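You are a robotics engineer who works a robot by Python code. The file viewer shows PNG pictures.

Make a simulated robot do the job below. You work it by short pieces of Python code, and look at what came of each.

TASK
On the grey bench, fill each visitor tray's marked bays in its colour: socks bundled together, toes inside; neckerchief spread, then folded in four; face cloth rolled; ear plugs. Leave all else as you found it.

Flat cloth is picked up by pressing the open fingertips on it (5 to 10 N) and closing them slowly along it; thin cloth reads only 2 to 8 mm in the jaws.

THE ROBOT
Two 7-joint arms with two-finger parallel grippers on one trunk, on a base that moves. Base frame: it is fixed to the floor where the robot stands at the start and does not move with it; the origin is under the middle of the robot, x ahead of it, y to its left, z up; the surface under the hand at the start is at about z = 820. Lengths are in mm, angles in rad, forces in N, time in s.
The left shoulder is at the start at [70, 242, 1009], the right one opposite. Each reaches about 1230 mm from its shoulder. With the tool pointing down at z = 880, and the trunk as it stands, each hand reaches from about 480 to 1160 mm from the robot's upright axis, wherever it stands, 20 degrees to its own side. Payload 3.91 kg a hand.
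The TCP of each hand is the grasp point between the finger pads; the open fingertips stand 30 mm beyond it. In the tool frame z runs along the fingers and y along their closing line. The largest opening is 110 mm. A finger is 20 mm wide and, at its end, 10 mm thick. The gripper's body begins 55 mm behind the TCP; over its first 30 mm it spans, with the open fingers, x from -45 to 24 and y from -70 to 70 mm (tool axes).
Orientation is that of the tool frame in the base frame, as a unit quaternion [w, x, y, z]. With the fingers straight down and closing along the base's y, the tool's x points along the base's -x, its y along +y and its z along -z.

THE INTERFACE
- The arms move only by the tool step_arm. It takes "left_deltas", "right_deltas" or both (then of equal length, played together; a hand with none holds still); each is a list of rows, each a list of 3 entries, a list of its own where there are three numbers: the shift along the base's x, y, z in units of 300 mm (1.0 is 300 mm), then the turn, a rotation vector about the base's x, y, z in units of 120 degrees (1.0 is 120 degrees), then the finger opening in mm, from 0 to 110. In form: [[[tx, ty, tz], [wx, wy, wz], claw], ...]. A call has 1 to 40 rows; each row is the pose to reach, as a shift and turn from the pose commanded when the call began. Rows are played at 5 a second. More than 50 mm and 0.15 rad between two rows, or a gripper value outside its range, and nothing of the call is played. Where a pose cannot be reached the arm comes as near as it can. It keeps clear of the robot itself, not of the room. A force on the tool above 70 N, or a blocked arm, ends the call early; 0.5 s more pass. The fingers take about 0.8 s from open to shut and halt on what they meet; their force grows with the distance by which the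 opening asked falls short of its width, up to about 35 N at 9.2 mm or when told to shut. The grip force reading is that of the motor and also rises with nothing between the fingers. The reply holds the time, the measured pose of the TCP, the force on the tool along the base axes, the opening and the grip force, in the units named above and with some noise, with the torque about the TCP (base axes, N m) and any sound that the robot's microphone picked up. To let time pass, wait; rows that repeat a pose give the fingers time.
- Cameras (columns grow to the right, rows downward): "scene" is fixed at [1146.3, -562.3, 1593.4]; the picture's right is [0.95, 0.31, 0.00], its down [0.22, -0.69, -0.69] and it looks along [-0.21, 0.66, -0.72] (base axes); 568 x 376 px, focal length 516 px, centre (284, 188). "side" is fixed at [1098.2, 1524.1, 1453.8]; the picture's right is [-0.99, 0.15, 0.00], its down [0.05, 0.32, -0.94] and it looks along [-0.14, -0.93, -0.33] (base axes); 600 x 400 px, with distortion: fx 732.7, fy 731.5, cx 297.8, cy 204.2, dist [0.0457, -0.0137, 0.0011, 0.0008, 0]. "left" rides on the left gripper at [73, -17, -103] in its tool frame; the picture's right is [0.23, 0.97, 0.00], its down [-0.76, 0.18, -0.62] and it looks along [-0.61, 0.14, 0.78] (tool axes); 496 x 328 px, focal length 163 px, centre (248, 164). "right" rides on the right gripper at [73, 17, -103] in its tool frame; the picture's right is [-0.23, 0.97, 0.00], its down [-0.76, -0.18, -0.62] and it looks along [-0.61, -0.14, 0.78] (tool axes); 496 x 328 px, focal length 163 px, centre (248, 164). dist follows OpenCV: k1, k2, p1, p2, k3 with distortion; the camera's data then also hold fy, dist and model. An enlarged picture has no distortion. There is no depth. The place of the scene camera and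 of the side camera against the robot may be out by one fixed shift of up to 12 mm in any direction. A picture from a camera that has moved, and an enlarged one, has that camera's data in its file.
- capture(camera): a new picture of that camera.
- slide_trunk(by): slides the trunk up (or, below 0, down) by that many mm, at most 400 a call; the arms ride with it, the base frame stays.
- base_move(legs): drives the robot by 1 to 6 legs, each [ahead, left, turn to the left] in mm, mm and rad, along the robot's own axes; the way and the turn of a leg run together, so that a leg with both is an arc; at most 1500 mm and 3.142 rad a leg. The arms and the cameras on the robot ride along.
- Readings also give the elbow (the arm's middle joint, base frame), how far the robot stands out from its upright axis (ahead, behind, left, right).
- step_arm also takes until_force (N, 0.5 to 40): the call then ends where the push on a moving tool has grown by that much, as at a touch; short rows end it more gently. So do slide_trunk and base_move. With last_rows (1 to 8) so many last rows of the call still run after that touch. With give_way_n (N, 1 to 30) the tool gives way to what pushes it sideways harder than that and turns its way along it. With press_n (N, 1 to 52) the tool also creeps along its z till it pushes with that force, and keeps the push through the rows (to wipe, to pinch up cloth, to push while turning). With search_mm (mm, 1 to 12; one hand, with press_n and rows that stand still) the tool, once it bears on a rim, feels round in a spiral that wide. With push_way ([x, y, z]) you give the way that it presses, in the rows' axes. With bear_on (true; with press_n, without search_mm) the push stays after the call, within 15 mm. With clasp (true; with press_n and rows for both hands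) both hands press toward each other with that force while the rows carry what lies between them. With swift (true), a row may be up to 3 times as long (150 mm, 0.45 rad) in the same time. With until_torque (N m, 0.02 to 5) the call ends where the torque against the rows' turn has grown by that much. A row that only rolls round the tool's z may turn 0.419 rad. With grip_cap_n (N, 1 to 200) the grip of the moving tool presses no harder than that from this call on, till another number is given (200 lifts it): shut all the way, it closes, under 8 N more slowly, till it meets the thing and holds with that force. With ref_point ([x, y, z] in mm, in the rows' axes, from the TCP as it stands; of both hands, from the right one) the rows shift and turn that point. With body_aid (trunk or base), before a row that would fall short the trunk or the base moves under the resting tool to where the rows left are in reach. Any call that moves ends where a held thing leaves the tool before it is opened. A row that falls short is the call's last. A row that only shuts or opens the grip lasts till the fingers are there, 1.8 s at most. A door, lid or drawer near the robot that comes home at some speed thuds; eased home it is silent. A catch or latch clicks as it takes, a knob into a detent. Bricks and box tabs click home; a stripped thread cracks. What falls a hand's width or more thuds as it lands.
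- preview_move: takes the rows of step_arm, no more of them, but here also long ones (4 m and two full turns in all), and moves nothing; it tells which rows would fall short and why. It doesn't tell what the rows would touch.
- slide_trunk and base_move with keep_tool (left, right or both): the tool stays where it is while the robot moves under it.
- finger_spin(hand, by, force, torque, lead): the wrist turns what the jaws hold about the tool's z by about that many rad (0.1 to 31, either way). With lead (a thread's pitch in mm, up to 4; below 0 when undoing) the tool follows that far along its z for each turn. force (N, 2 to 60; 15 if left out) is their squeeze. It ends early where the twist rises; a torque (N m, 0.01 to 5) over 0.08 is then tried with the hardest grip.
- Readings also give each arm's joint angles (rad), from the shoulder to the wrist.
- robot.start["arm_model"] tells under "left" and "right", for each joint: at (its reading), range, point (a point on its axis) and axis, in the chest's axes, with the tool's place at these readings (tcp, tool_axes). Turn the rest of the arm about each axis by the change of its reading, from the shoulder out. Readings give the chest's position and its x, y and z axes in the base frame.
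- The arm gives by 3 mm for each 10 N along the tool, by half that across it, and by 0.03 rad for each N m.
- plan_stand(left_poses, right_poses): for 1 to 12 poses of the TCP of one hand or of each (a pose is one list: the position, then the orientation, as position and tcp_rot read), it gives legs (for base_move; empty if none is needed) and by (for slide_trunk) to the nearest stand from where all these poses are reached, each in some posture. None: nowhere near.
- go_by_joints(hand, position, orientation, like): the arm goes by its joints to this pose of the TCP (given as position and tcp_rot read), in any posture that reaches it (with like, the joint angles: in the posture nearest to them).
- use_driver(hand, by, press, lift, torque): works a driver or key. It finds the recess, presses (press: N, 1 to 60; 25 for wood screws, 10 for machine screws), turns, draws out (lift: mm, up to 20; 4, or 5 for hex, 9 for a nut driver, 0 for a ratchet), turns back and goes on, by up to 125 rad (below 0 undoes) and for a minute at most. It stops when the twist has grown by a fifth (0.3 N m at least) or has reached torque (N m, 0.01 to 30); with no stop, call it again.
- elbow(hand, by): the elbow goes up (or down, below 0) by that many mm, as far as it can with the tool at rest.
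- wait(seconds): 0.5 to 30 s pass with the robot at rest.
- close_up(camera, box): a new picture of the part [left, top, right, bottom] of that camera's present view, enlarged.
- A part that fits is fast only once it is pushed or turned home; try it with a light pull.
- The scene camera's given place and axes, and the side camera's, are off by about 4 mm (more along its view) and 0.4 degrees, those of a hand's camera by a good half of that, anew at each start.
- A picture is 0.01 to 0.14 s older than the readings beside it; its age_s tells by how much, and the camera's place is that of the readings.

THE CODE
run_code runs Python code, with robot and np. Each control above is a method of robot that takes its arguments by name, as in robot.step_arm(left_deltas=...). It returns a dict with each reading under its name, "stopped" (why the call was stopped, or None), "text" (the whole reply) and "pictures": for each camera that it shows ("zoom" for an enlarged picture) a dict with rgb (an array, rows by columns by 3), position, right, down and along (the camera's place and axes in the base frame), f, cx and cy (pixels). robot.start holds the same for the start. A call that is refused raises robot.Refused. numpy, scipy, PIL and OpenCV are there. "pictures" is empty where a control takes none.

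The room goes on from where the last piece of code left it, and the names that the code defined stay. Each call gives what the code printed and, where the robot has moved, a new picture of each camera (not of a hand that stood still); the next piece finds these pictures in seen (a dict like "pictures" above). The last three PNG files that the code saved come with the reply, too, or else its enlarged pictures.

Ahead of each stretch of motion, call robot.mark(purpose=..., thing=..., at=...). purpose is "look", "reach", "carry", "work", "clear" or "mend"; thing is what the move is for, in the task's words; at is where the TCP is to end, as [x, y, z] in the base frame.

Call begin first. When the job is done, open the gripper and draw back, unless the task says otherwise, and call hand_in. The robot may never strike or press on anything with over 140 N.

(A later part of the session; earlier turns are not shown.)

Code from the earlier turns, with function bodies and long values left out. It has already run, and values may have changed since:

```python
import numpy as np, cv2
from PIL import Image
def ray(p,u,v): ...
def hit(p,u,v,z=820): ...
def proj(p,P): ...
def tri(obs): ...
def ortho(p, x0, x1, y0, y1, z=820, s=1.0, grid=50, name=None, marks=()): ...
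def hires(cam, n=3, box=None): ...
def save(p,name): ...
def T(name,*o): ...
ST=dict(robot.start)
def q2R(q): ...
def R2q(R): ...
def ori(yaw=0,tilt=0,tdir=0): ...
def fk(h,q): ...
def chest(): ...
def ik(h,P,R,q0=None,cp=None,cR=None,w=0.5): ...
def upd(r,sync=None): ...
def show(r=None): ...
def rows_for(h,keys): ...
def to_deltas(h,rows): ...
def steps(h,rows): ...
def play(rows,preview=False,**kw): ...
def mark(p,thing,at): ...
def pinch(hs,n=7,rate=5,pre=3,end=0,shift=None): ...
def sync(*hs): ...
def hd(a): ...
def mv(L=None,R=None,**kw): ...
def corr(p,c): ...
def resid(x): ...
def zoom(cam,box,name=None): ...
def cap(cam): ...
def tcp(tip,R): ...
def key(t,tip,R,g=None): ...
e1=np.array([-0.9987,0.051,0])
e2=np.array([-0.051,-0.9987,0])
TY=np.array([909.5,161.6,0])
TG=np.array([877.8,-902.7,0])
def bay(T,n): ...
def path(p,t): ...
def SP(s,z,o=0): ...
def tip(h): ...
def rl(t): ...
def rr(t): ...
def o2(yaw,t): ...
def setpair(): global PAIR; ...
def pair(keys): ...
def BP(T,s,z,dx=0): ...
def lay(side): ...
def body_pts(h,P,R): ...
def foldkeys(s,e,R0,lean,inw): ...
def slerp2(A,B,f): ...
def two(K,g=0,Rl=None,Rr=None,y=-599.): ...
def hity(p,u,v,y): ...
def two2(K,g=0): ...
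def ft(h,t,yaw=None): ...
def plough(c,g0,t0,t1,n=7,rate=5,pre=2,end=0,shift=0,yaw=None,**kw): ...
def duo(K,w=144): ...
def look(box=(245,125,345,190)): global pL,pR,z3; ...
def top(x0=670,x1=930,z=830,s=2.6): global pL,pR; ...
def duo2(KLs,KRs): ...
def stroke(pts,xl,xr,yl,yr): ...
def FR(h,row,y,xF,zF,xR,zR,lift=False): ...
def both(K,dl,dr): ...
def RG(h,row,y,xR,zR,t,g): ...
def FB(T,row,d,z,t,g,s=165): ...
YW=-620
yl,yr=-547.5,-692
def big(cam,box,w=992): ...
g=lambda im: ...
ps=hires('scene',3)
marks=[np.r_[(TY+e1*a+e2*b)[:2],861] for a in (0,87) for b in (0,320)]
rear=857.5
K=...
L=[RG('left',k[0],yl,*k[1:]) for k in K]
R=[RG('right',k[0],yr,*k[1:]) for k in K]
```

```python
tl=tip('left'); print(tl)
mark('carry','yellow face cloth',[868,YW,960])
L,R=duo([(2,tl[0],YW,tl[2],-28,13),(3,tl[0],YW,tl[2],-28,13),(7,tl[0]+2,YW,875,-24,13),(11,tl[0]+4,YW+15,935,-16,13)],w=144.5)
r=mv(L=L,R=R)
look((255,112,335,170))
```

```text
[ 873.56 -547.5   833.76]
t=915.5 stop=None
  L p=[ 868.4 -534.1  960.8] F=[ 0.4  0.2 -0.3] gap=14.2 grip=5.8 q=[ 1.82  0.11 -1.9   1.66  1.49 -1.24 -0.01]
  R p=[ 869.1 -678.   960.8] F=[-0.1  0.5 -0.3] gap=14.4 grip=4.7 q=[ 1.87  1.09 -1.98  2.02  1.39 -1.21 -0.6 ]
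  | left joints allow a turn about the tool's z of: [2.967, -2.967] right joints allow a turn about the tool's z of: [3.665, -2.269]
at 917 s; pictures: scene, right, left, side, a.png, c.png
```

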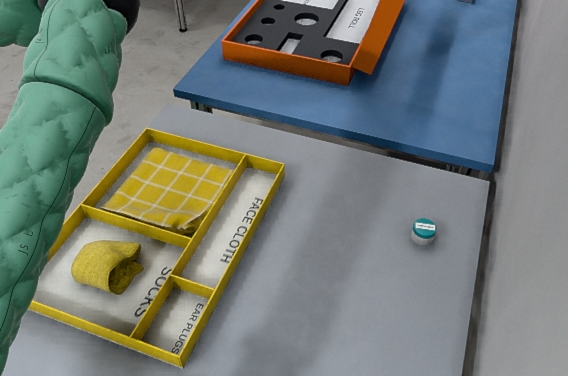

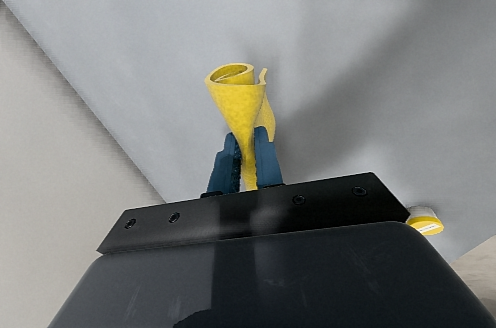

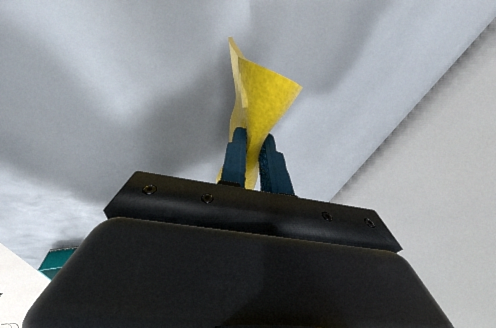

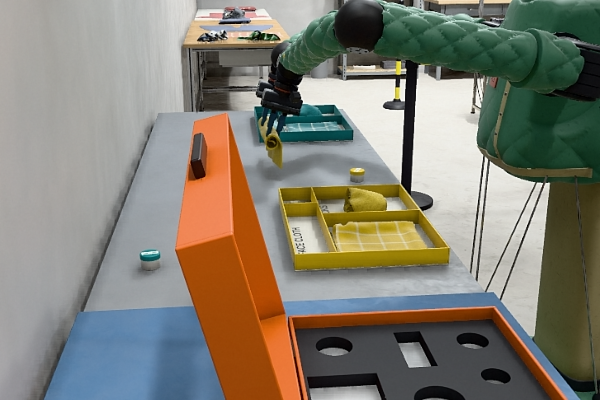

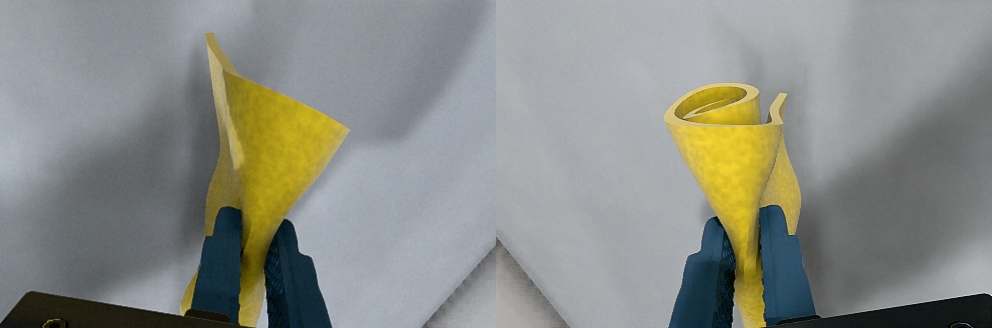

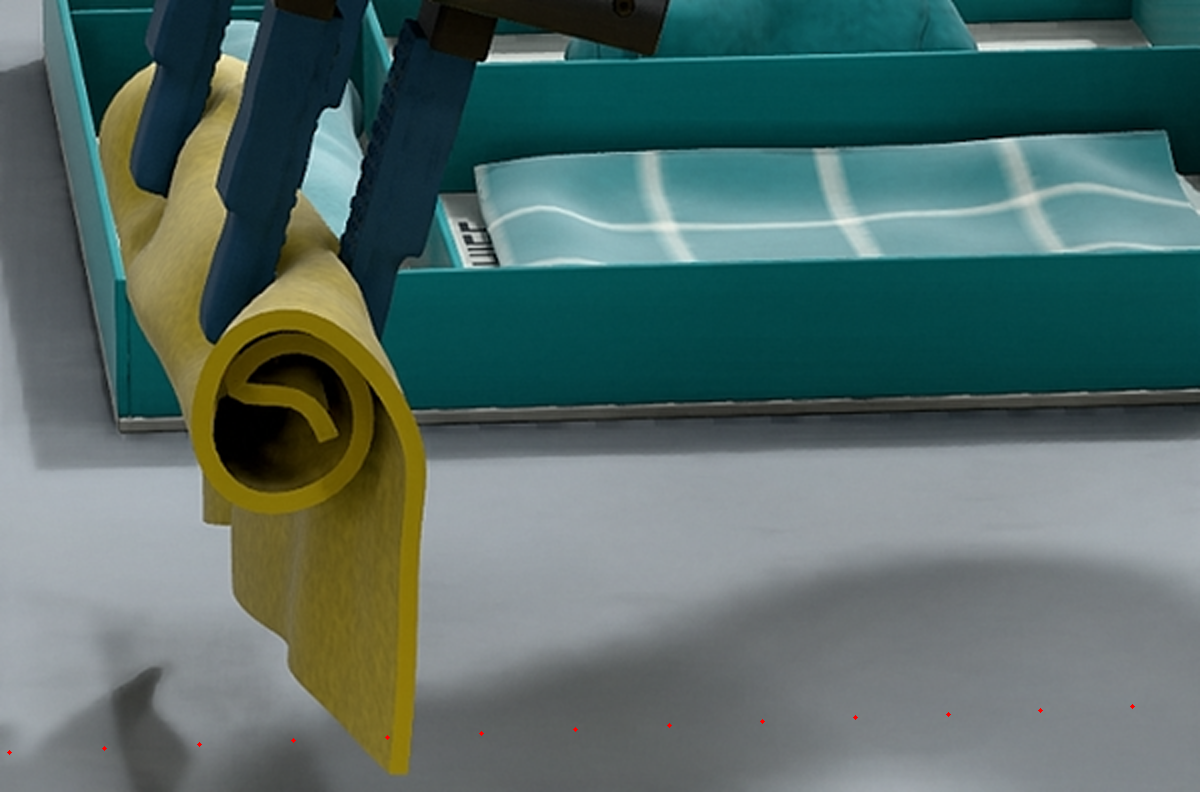

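```python
p=FB(TY,0,-28,945,-15,13,168); mark('carry','yellow face cloth',[p[1]-8,p[2],975])
L,R=duo([(3,882,YW+60,962,-15,13,0),(11,910,-250,968,-15,13,-1.8),(17,)+FB(TY,0,-26,962,-15,13,185)[1:],(20,)+FB(TY,0,-28,950,-15,13,168)[1:]],w=144.5)
r=mv(L=L,R=R)
pL=hires('left',3); pR=hires('right',3)
marks=[np.r_[(TY+e1*a+e2*b)[:2],861] for a in (0,87) for b in (0,320)]
a=ortho(pL,790,990,20,220,z=861,s=2.8,grid=20,marks=marks); b=ortho(pR,790,990,-220,-20,z=861,s=2.8,grid=20,marks=marks)
Image.fromarray(np.hstack([a,b])).save('b.png')
c,zc=big('side',[235,160,365,280],1000); Image.fromarray(c).save('c.png')
c,zc=big('scene',[150,100,350,330],900); Image.fromarray(c).save('a.png')
```

```text
t=921.9 stop=None
  L p=[921.8  64.  975.8] F=[ 0.7  0.  -0.5] gap=14.2 grip=5.8 q=[ 1.92  1.04 -2.04  1.85  1.51 -1.17 -0.83]
  R p=[914.7 -80.  975.7] F=[-0.1  0.7 -0.1] gap=14.4 grip=4.9 q=[ 1.76  0.04 -1.83  1.47  1.52 -1.32 -0.07]
  | left joints allow a turn about the tool's z of: [2.094, -3.84] right joints allow a turn about the tool's z of: [3.142, -2.793]
at 922 s; pictures: scene, right, left, side, b.png, c.png, a.png
```

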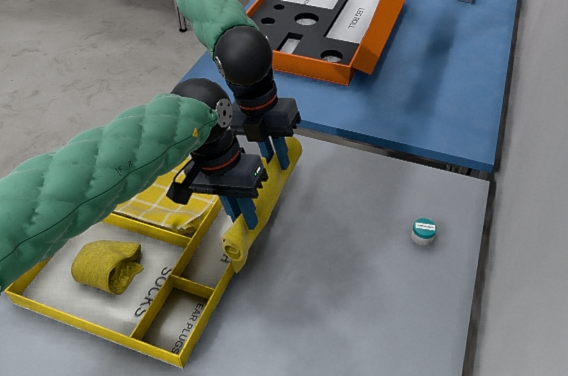

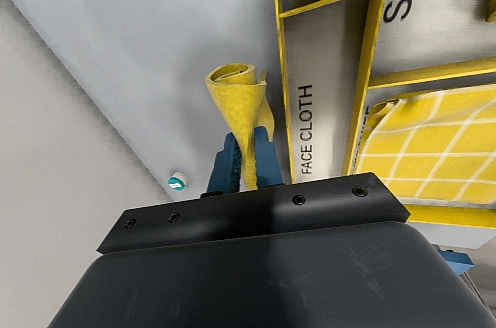

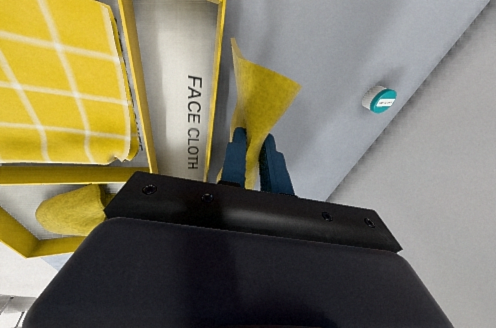

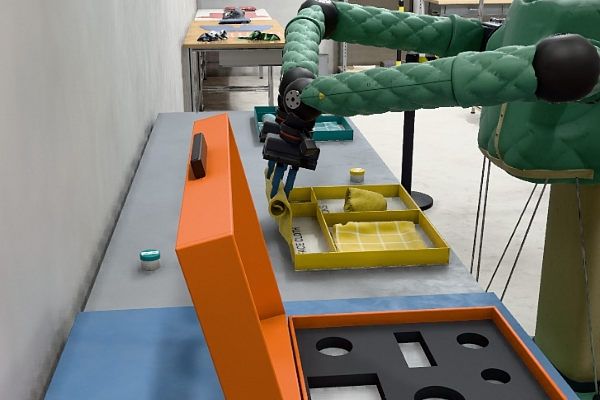

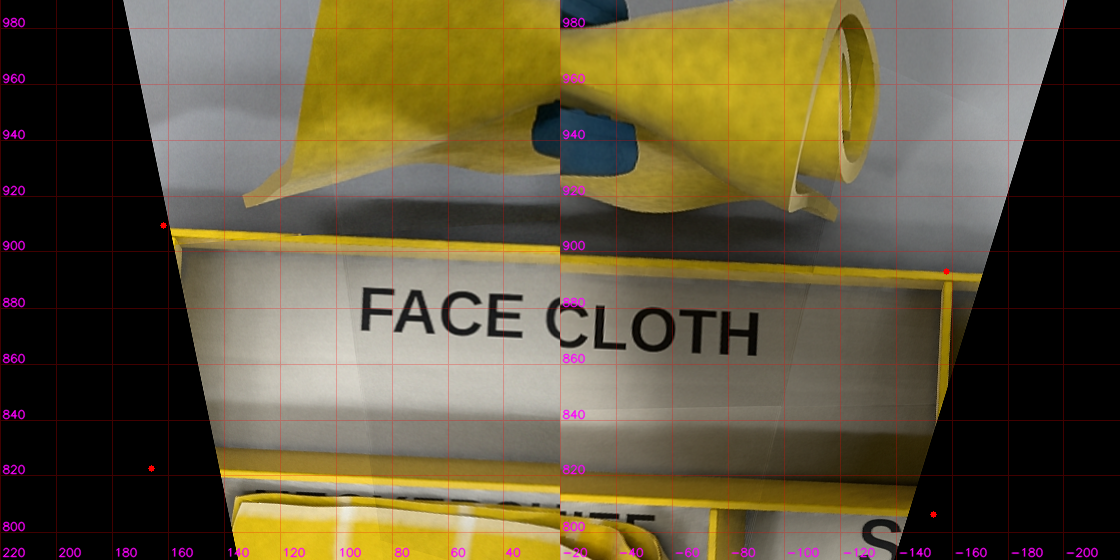

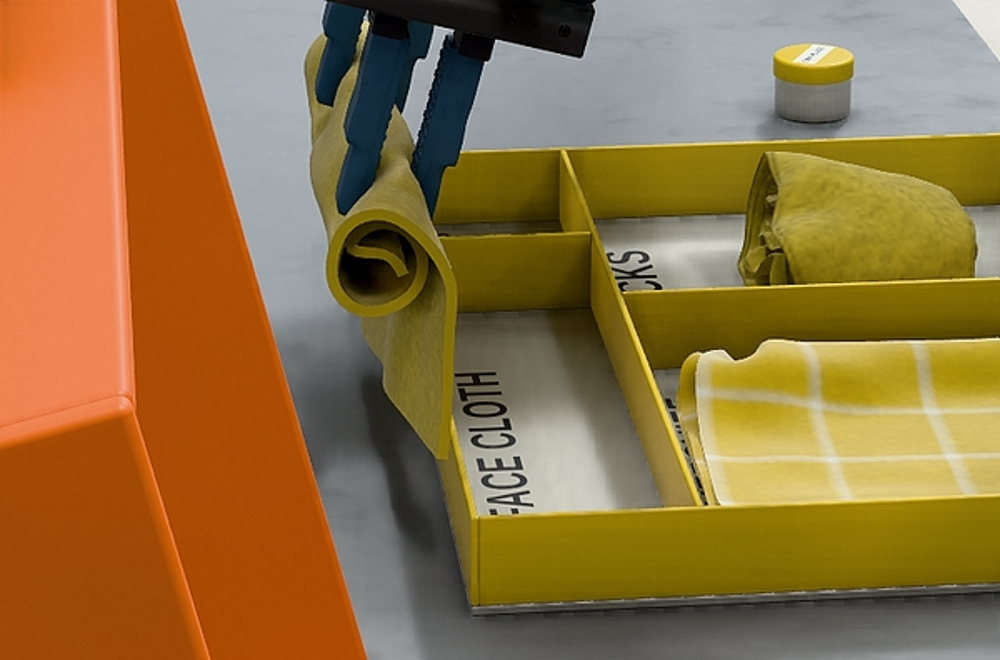

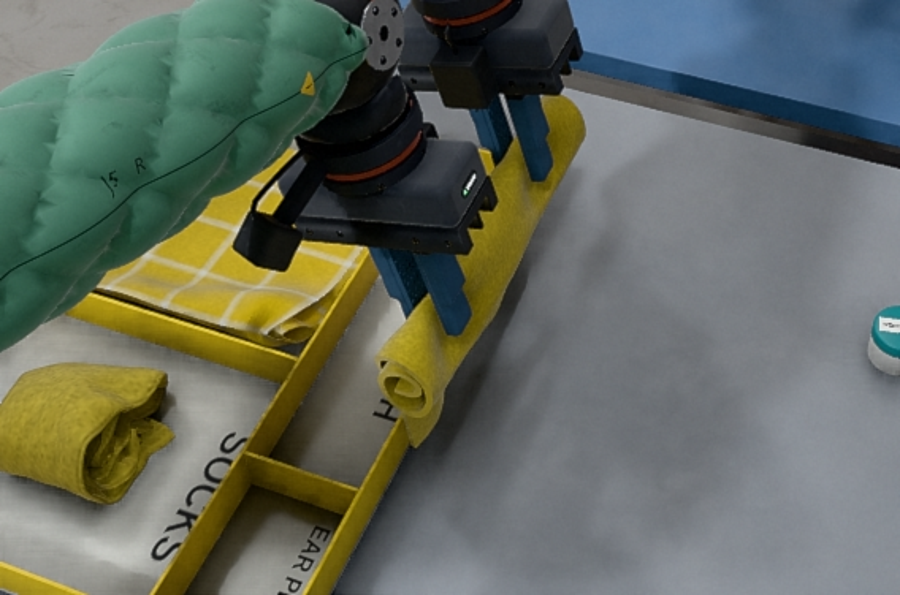

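```python
p=FB(TY,0,41,853,12,13,165); mark('carry','yellow face cloth',[p[1]+6,p[2],880])
K=[FB(TY,2,-27,936,-15,13,166),FB(TY,4,-23,920,-15,13,165),FB(TY,7,0,905,-10,13,165),FB(TY,10,22,894,-2,13,165),FB(TY,13,34,880,5,13,165)]
L,R=duo(K,w=144.5)
r=mv(L=L,R=R)
c,zc=big('side',[255,185,345,265],1000); Image.fromarray(c).save('c.png')
c,zc=big('scene',[170,130,320,320],800); Image.fromarray(c).save('a.png')
```

```text
t=924.9 stop=None
  L p=[870.5  69.8 906.6] F=[ 0.4 -0.4 -0.1] gap=13.9 grip=5.7 q=[ 1.86  1.01 -2.08  1.8   1.71 -1.35 -0.91]
  R p=[862.8 -74.3 906.2] F=[-0.2  0.4 -0.2] gap=14.2 grip=4.7 q=[ 1.63  0.04 -1.78  1.42  1.74 -1.38 -0.16]
  | left joints allow a turn about the tool's z of: [2.094, -4.014] right joints allow a turn about the tool's z of: [3.665, -2.793]
at 925 s; pictures: scene, right, left, side, c.png, a.png
```

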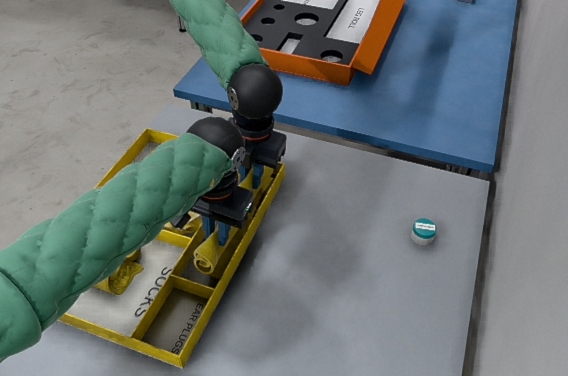

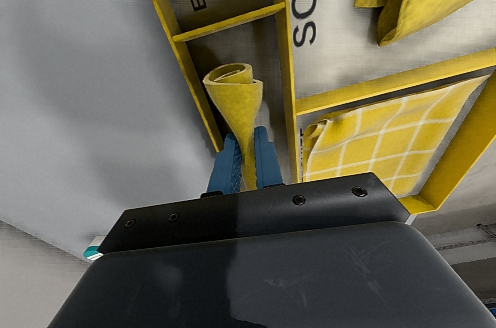

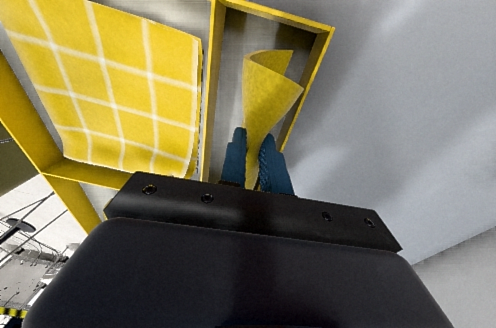

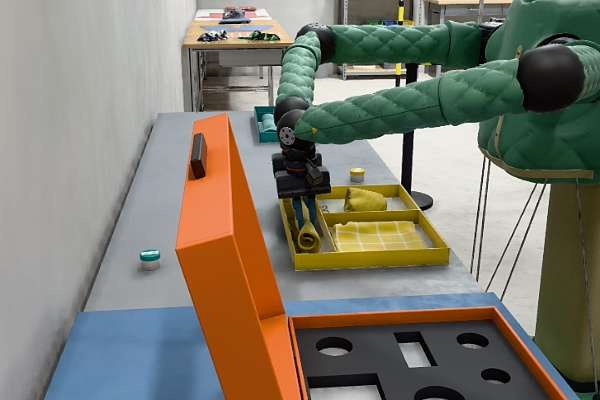

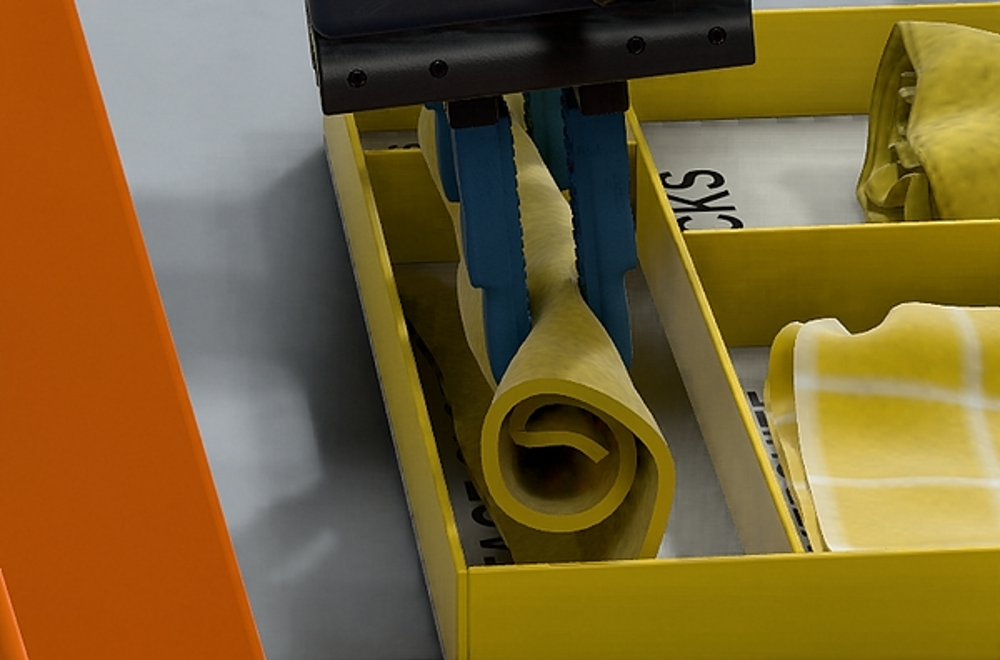

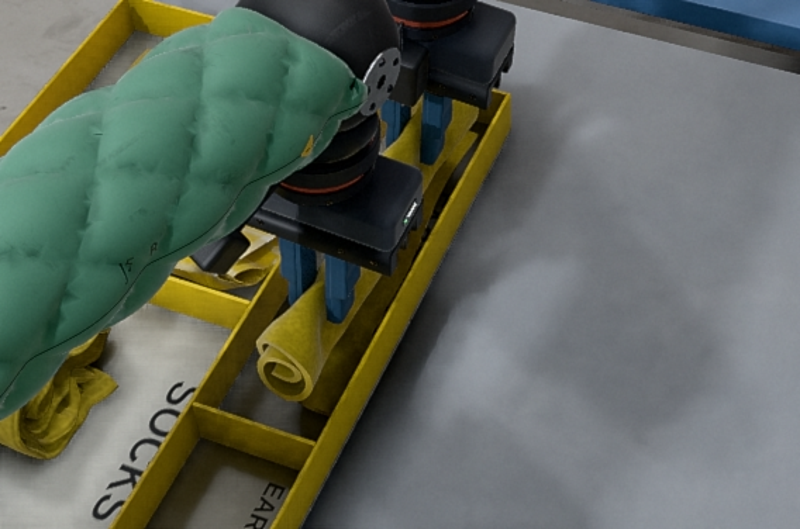

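```python
K=[FB(TY,3,43,864,12,13,165),FB(TY,6,46,852,17,13,165),FB(TY,7,46,852,17,13,165)]
L,R=duo(K,w=144.5)
r=mv(L=L,R=R)
c,zc=big('side',[275,205,335,265],800); Image.fromarray(g(c)).save('c.png')
z1=zoom('left',[130,0,370,170]); z2=zoom('right',[126,0,366,170])
Image.fromarray(np.hstack([z1['rgb'],z2['rgb']])).save('a.png')
c,zc=big('scene',[175,225,255,305],700); Image.fromarray(g(c)).save('b.png')
```

```text
t=926.7 stop=None
  L p=[864.3  69.9 877.6] F=[ 0.3 -0.2  0.1] gap=13.9 grip=5.6 q=[ 1.82  0.95 -2.11  1.7   1.84 -1.45 -0.97]
  R p=[857.1 -74.5 877.8] F=[-0.4  0.5 -0.1] gap=14.2 grip=4.5 q=[ 1.54  0.03 -1.74  1.32  1.87 -1.46 -0.26]
  | left joints allow a turn about the tool's z of: [1.92, -4.014] right joints allow a turn about the tool's z of: [3.665, -2.618]
at 927 s; pictures: scene, right, left, side, c.png, a.png, b.png
```

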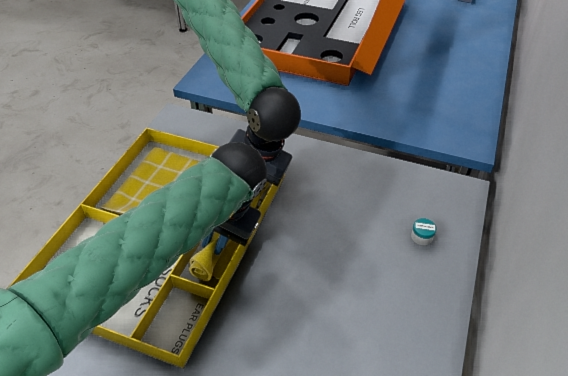

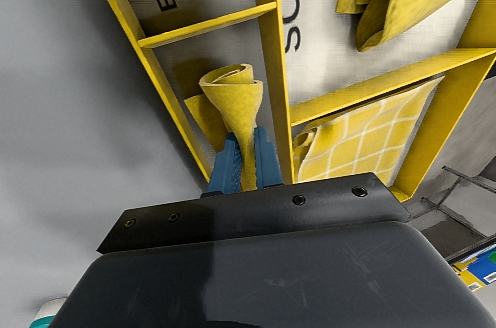

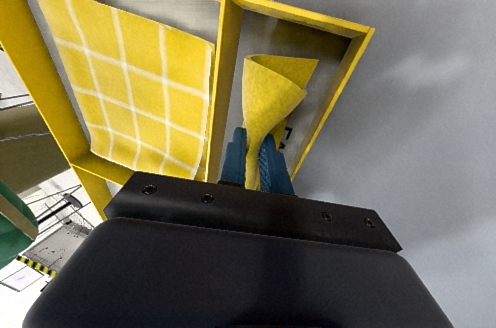

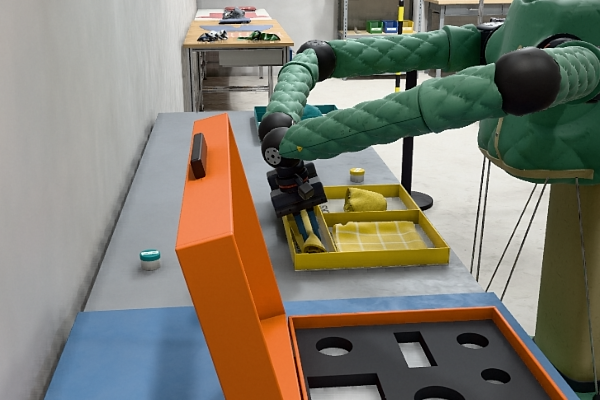

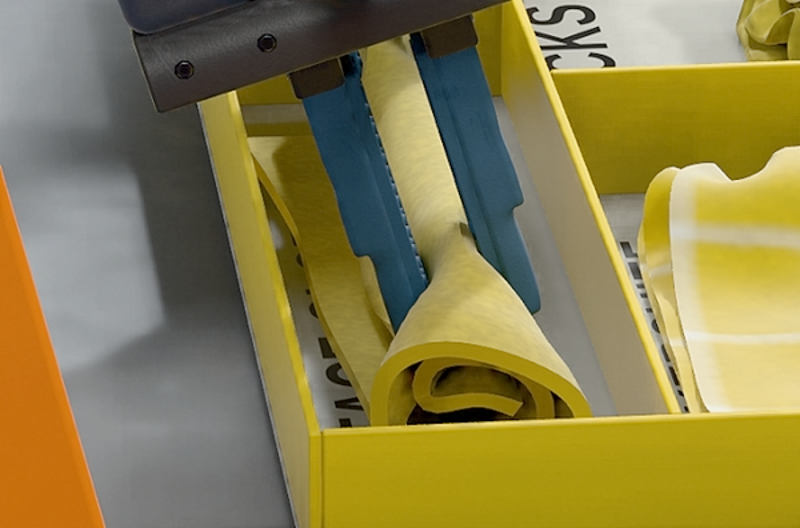

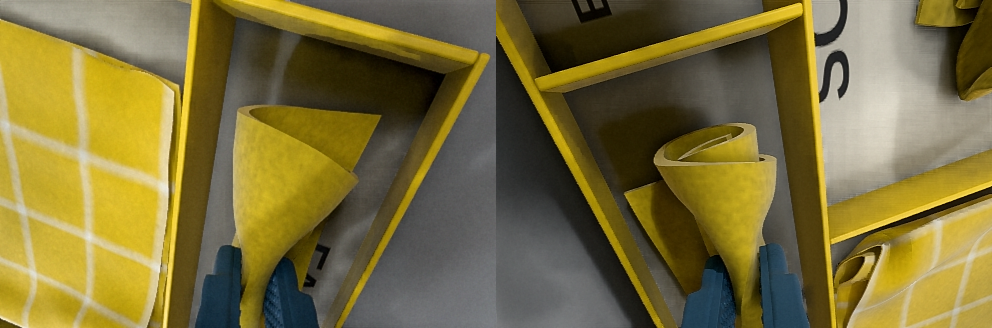

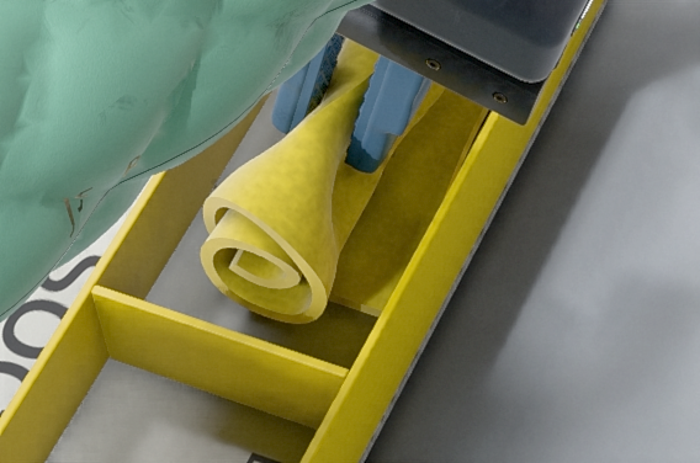

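```python
p=FB(TY,0,36,935,3,50,165); mark('clear','yellow face cloth',[p[1]+2,p[2],965])
K=[FB(TY,2,42,850,19,15,165),FB(TY,6,45,850,14,38,165),FB(TY,8,45,854,12,42,165),FB(TY,11,41,885,8,44,165),FB(TY,14,36,935,3,54,165)]
L,R=duo(K,w=144.5)
r=mv(L=L,R=R)
c,zc=big('side',[275,205,335,265],800); Image.fromarray(g(c)).save('c.png')
pL=hires('left',3); pR=hires('right',3)
a=ortho(pL,790,930,-20,180,z=838,s=2.8,grid=20); b=ortho(pR,790,930,-180,20,z=838,s=2.8,grid=20)
Image.fromarray(np.hstack([a,b])).save('a.png')
c,zc=big('scene',[175,195,285,305],800); Image.fromarray(g(c)).save('b.png')
```

```text
t=930.6 stop=None
  L p=[866.9  69.2 962.4] F=[0.5 0.7 0.1] gap=54.0 grip=0.0 q=[ 1.94  1.03 -2.07  1.83  1.73 -1.39 -0.9 ]
  R p=[860.1 -74.8 961.9] F=[-0.2 -0.4  0. ] gap=54.0 grip=0.1 q=[ 1.7   0.05 -1.76  1.45  1.76 -1.41 -0.14]
  | left joints allow a turn about the tool's z of: [2.094, -4.014] right joints allow a turn about the tool's z of: [3.491, -2.793]
at 931 s; pictures: scene, right, left, side, c.png, a.png, b.png
```

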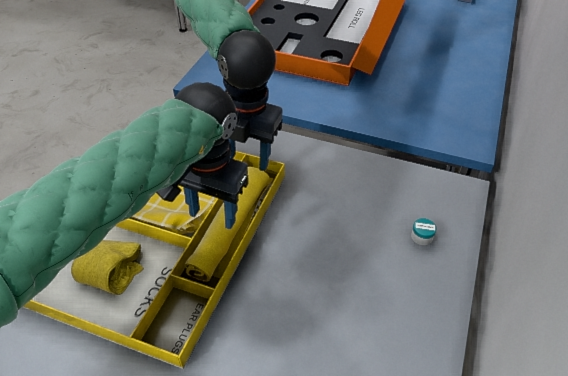

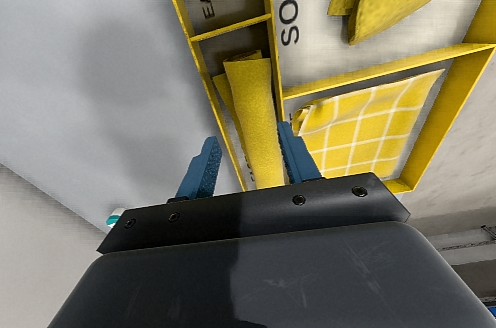

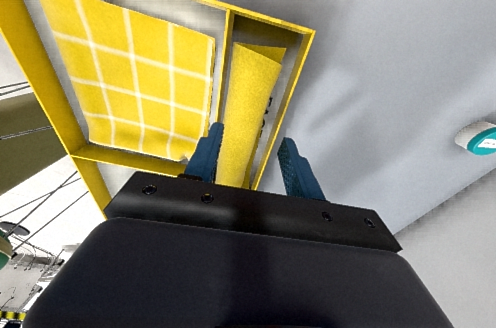

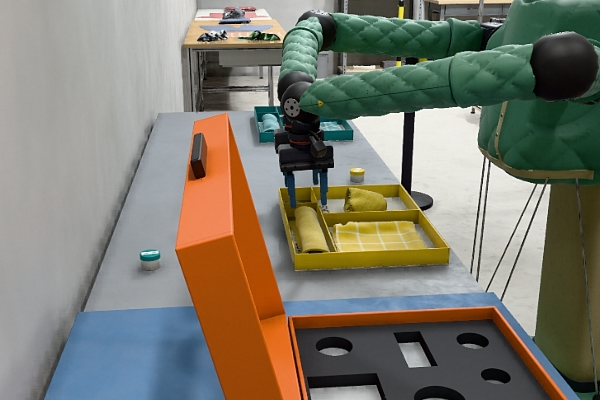

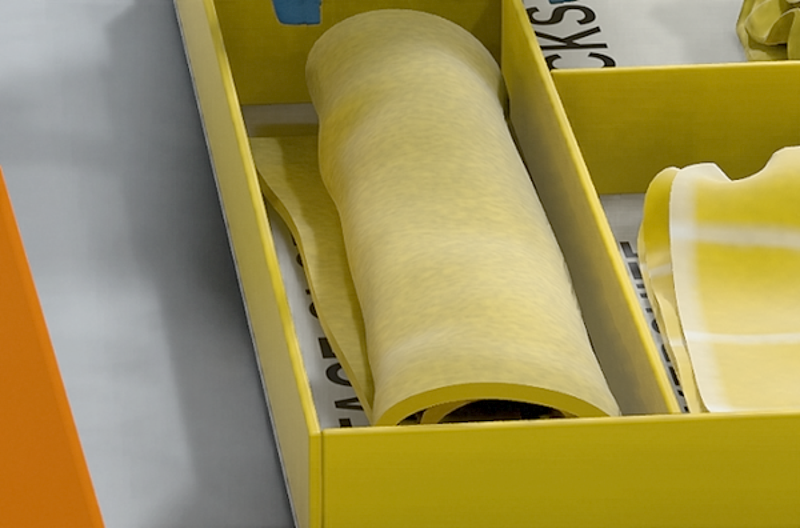

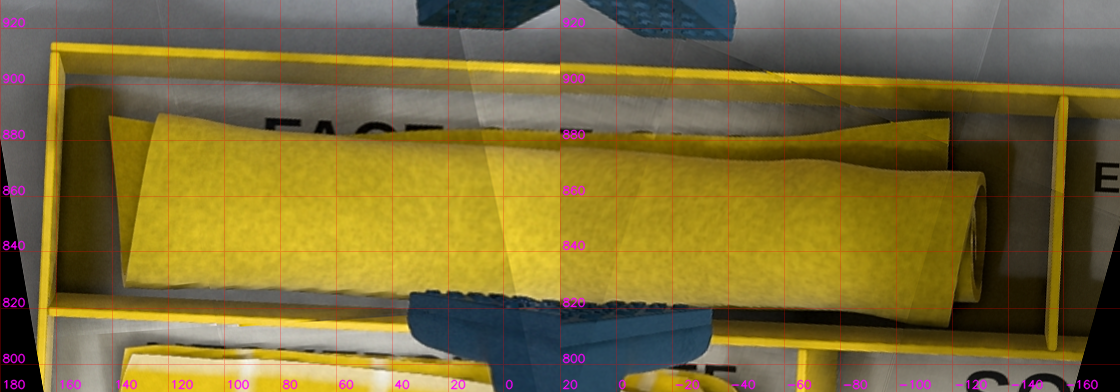

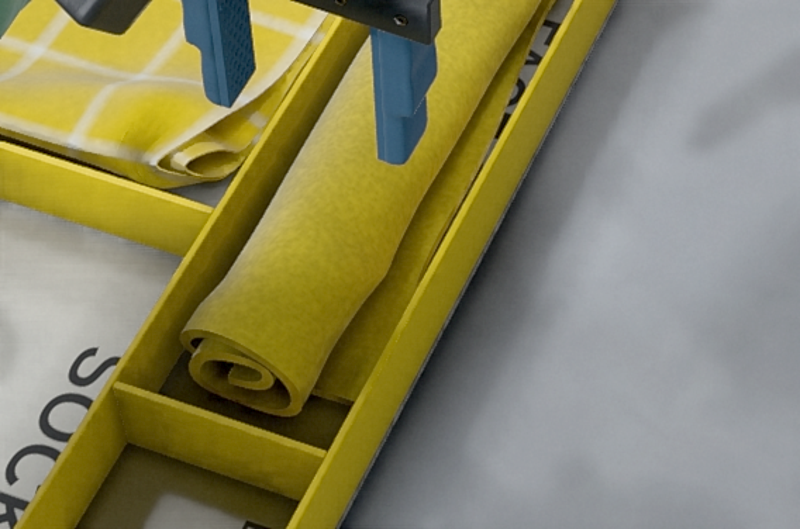

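```python
a,pa=big('scene',[404,211,446,253],450); b,pb=big('side',[130,241,170,281],450); c,pc=big('side',[337,156,377,196],450); d,pd=big('left',[440,108,496,164],450)
H=min(x.shape[0] for x in(a,b,c,d))
Image.fromarray(np.vstack([np.hstack([a[:H],b[:H]]),np.hstack([c[:H],d[:H]])])).save('a.png')
print(H,[p['rgb'].shape for p in(pa,pb,pc,pd)])
print(ST.get('base_position'),{k:v for k,v in ST.items() if 'base' in k or 'chest' in k or 'trunk' in k})
```

```text
297 [(376, 568, 3), (396, 600, 3), (396, 600, 3), (328, 496, 3)]
None {'trunk travel left (down, up)': [-620.0, 320.0], 'chest position': [134.7, -327.3, 1173.0], 'chest axes': [[0.9999, 0.0096, -0.0103], [-0.0096, 0.9999, -0.0045], [0.0103, 0.0046, 0.9999]]}
at 931 s; pictures: a.png
```

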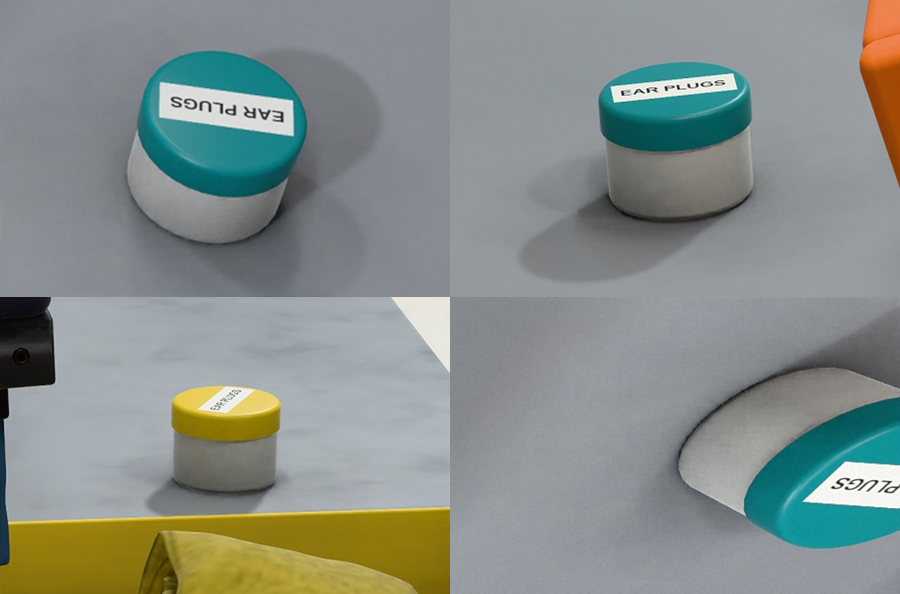

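```python
S=lambda p:p['rgb'].shape[1]/450
X,res=tri([(pa,226*S(pa),109*S(pa)),(pb,224*S(pb),87*S(pb))]); print('teal',X,res)
for obs in [[(pa,161,82),(pb,287,90),(pd,396,165)],[(pa,158,115),(pb,283,73),(pd,353,205)],[(pa,161,82),(pb,287,90),(pd,353,205)],[(pa,158,115),(pb,283,73),(pd,396,165)]]:
    print(tri([(p,u*S(p),v*S(p)) for p,u,v in obs]))
print('yellow',hit(pc,226*S(pc),103*S(pc),X[2]),hit(pc,225*S(pc),180*S(pc),820.3))
def cyl(im,p,c,r=22,z0=820.3,z1=None):
    im=im.copy(); z1=z1 or X[2]
    for z,rr in((z0,r-1),(z1,r)):
        for t in np.linspace(0,2*np.pi,36):
            u,v=proj(p,np.array([c[0]+rr*np.cos(t),c[1]+rr*np.sin(t),z]))/S(p); cv2.circle(im,(int(u),int(v)),1,(255,0,0),-1)
    return im
Yp=hit(pc,226*S(pc),103*S(pc),X[2])
Image.fromarray(np.vstack([np.hstack([cyl(a,pa,X)[:H],cyl(b,pb,X)[:H]]),np.hstack([cyl(c,pc,Yp)[:H],cyl(d,pd,X)[:H]])])).save('a.png')
```

```text
teal [1203.35   89.19  852.47] [np.float64(0.9132266993163919), np.float64(0.9132266993158058)]
(array([1186.19,   92.65,  853.02]), [np.float64(0.6854391515527312), np.float64(1.6351963715832363), np.float64(1.1605788970768265)])
(array([1187.29,   80.8 ,  853.39]), [np.float64(0.4415565959792924), np.float64(1.412664897121555), np.float64(1.1492787418134909)])
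(array([1185.92,   85.78,  854.15]), [np.float64(4.563076503311228), np.float64(4.802367197796606), np.float64(5.325403562014389)])
(array([1187.5,   87.7,  852.3]), [np.float64(4.280839346674119), np.float64(2.869824768855235), np.float64(4.387702801635524)])
yellow [ 641.95 -444.02  852.47] [ 640.73 -447.36  820.3 ]
at 931 s; pictures: a.png
```

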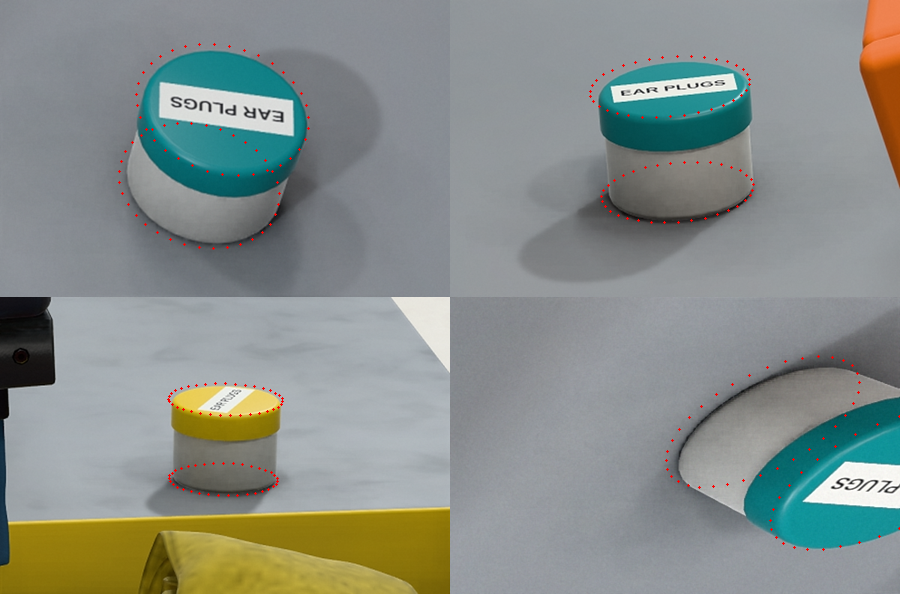

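```python
PT=np.array([1202.5,87.5]); PYw=np.array([643.,-438.])
print(tip('left'),tip('right'))
def paths(tl):
    RT=ori(0,tl,0); RY=ori(0,0,0)
    dT=RT.apply([0,0,1])
    L=[key(4,[960,82,955],ori(-80,2,0),62),key(10,[1110,87,945],ori(-30,tl*0.7,0),70),key(15,np.r_[PT,828]-dT*62,RT,72)]
    R=[key(4,[820,-175,958],ori(78,0,0),62),key(10,[705,-370,950],ori(28,0,0),70),key(15,np.r_[PYw,890],RY,72)]
    return L,R,RT,RY
for tl in (8,14):
    L,R,RT,RY=paths(tl)
    r=mv(L=L+[key(19,np.r_[PT,828],RT,66)],R=R+[key(19,np.r_[PYw,828],RY,66)],preview=True)
```

```text
[866.29  70.94 935.  ] [858.98 -73.38 935.  ]
left rows 23 max step 25.4 0.138
right rows 23 max step 35.3 0.144
every row is in reach
left rows 23 max step 25.4 0.14
right rows 23 max step 35.3 0.144
every row is in reach
at 931 s; pictures: scene, side
```

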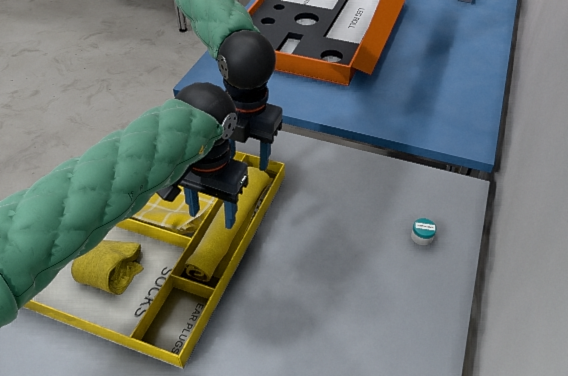

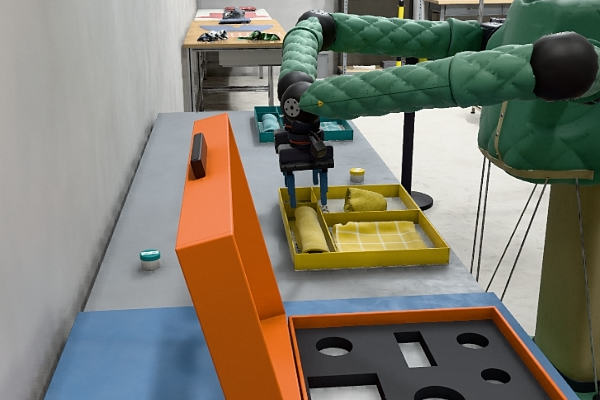

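```python
L,R,RT,RY=paths(10)
mark('reach','ear plugs (teal pot left hand, yellow pot right hand)',[PT[0],PT[1],858])
r=mv(L=L,R=R)
pL=hires('left',3); pR=hires('right',3)
a=ortho(pL,PT[0]-60,PT[0]+60,PT[1]-60,PT[1]+60,z=852.5,s=4.5,grid=10,marks=[np.r_[PT,0]])
b=ortho(pR,PYw[0]-60,PYw[0]+60,PYw[1]-60,PYw[1]+60,z=852.5,s=4.5,grid=10,marks=[np.r_[PYw,0]])
Image.fromarray(np.hstack([a,b])).save('a.png')
```

```text
t=935.4 stop=None
  L p=[1186.6   85.5  915.2] F=[ 0.5  0.7 -0.2] gap=73.2 grip=0.1 q=[ 1.7   0.56 -2.04  0.9   1.87 -1.16  0.27]
  R p=[ 642.8 -438.6  916.8] F=[-0.3 -0.4 -0.1] gap=72.2 grip=0.0 q=[ 1.8   0.76 -1.97  2.37  1.5  -1.29  1.6 ]
  | left joints allow a turn about the tool's z of: [3.142, -2.793] right joints allow a turn about the tool's z of: [1.396, -4.538]
at 935 s; pictures: scene, right, left, side, a.png
```

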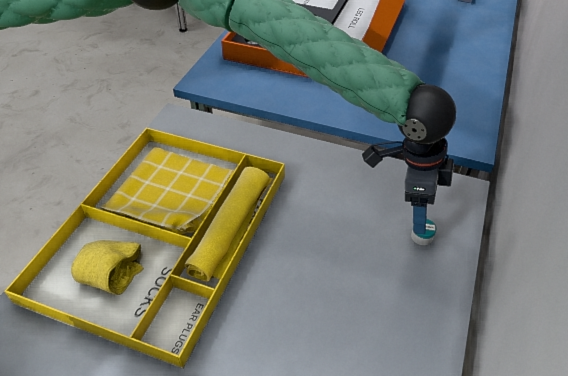

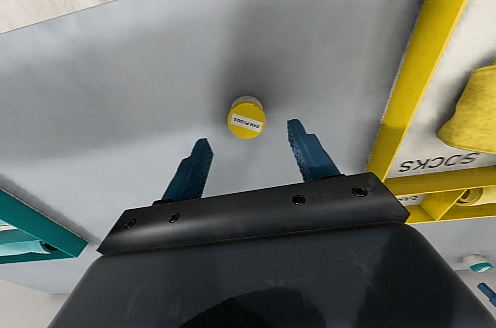

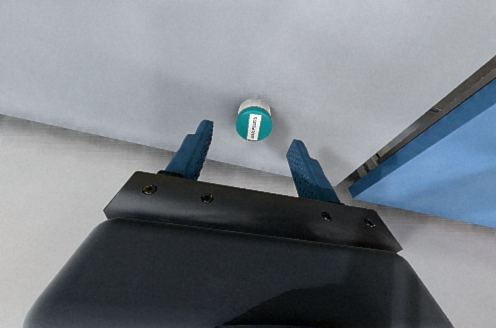

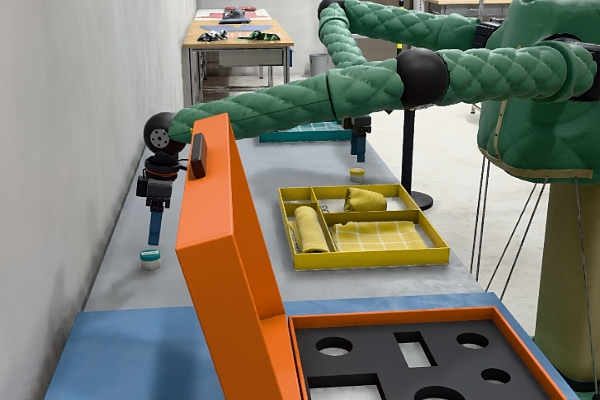

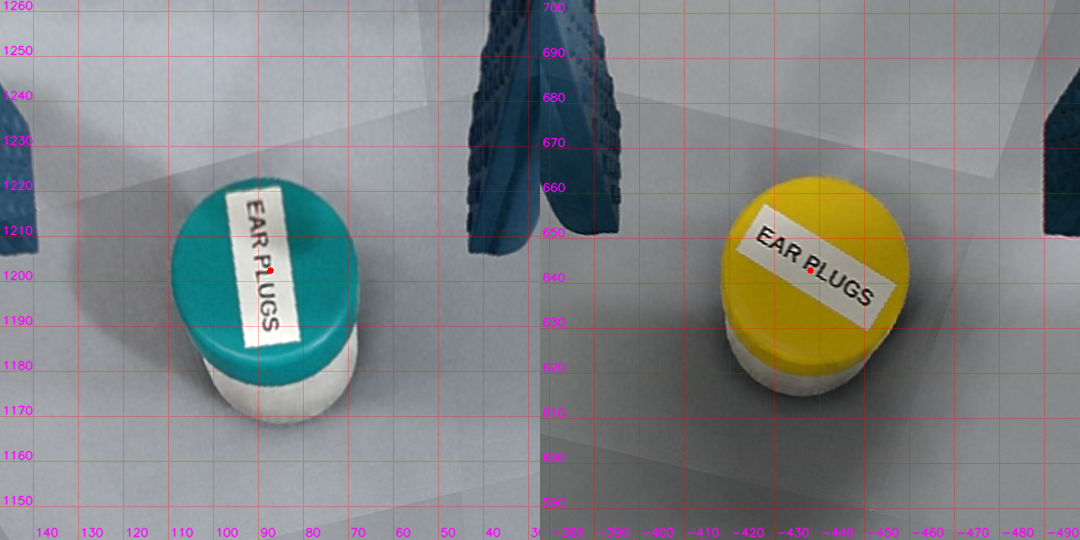

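```python
gT=np.array([1205.5,90.5,831.]); gY=np.array([643.7,-438.7,830.5])
mark('reach','ear plugs (teal pot left hand, yellow pot right hand)',[1200,90,861])
dT=RT.apply([0,0,1])
L=[key(3,gT-dT*22,RT,64),key(6,gT,RT,58)]; R=[key(3,gY+[0,0,22],RY,64),key(6,gY,RY,58)]
r=mv(L=L,R=R)
r=mv(L=[key(1,gT,RT,0),key(3,gT,RT,0)],R=[key(1,gY,RY,0),key(3,gY,RY,0)],grip_cap_n=12)
z1=zoom('left',[160,50,340,190]); z2=zoom('right',[156,50,336,190])
Image.fromarray(np.hstack([z1['rgb'],z2['rgb']])).save('a.png')
```

```text
t=937.2 stop=None
  L p=[1199.8   88.2  857.8] F=[ 0.3  0.6 -0.1] gap=57.1 grip=0.0 q=[ 1.61  0.52 -2.01  0.79  1.86 -1.12  0.22]
  R p=[ 643.1 -440.   857.1] F=[-0.3 -0.2 -0.2] gap=57.1 grip=0.0 q=[ 1.72  0.74 -2.03  2.35  1.38 -1.24  1.62]
  | left joints allow a turn about the tool's z of: [3.142, -2.793] right joints allow a turn about the tool's z of: [1.396, -4.538]
t=939.8 stop=None
  L p=[1200.3   89.4  857.6] F=[0.1 0.6 1.1] gap=40.8 grip=10.0 q=[ 1.61  0.52 -2.01  0.78  1.86 -1.13  0.22]
  R p=[ 643.5 -439.3  857.1] F=[-0.4 -0.4  0.5] gap=40.8 grip=10.0 q=[ 1.72  0.74 -2.02  2.34  1.39 -1.24  1.62]
  | left joints allow a turn about the tool's z of: [3.142, -2.793] right joints allow a turn about the tool's z of: [1.396, -4.538]
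at 940 s; pictures: scene, right, left, side, a.png
```

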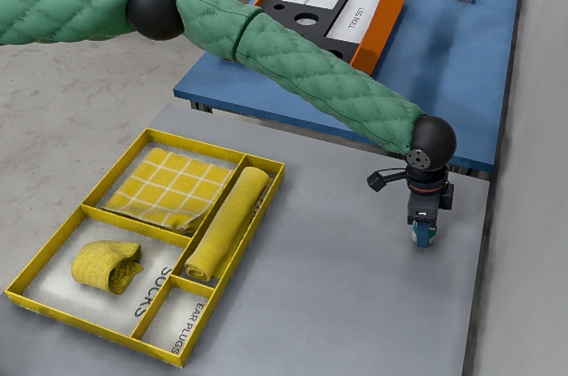

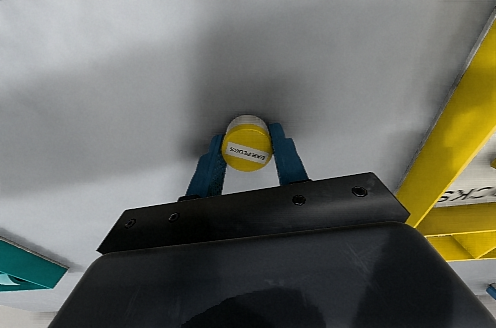

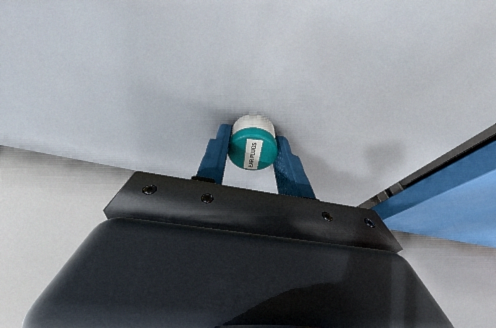

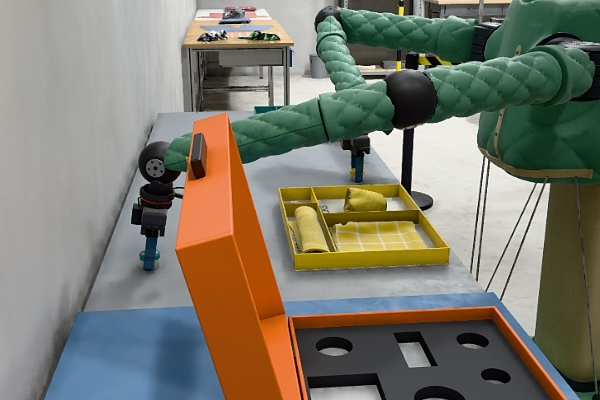

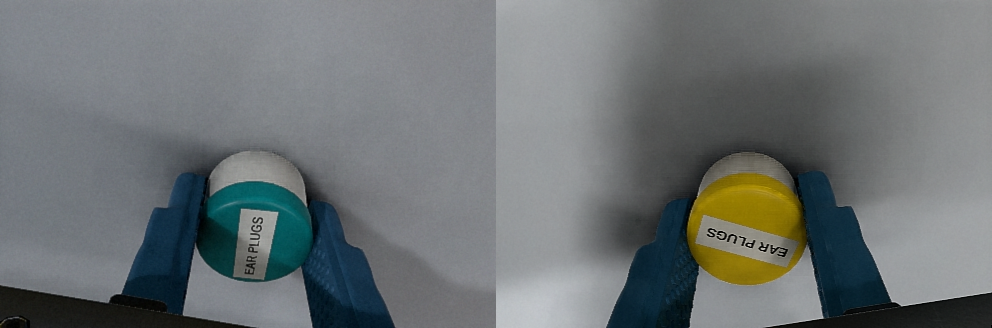

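```python
bY=bay(TY,'ear')+np.array([0,-2,0]); print(bY)
RY2=ori(-2.9,0,0)
mark('carry','ear plugs (yellow pot)',[bY[0],bY[1],864])
L=[key(3,gT+[-4,0,45],RT,0),key(7,[1130,88,940],RT,0),key(15,[900,88,975],RT,0)]
R=[key(3,gY+[2,2,45],RY,0),key(6,[680,-400,922],RY,0),key(12,[bY[0]-15,bY[1]-15,920],RY2,0),key(15,[bY[0],bY[1],895],RY2,0)]
r=mv(L=L,R=R)
pR=hires('right',3)
Image.fromarray(ortho(pR,770,920,-310,-130,z=861,s=4.5,grid=10,marks=[bY,tip('right')])).save('a.png')
ps=robot.capture(camera='side')['pictures']['side']
print('post',hit(ps,406,203,0),hit(ps,420,200,0))
```

```text
[ 847.12 -218.71    0.  ]
t=943.7 stop=None
  L p=[ 894.2   87.8 1001.3] F=[ 0.7  0.6 -0.2] gap=40.8 grip=9.7 q=[ 2.07  1.06 -2.17  1.86  1.63 -1.23  0.73]
  R p=[ 846.6 -218.9  921.3] F=[-0.2 -0.3 -0.2] gap=40.8 grip=10.1 q=[ 1.73  0.3  -1.87  1.73  1.68 -1.3   1.46]
  | left joints allow a turn about the tool's z of: [3.665, -2.269] right joints allow a turn about the tool's z of: [1.571, -4.363]
post [ -162.97 -2547.       0.  ] [ -263.9  -2589.46     0.  ]
at 944 s; pictures: scene, right, left, side, a.png
```

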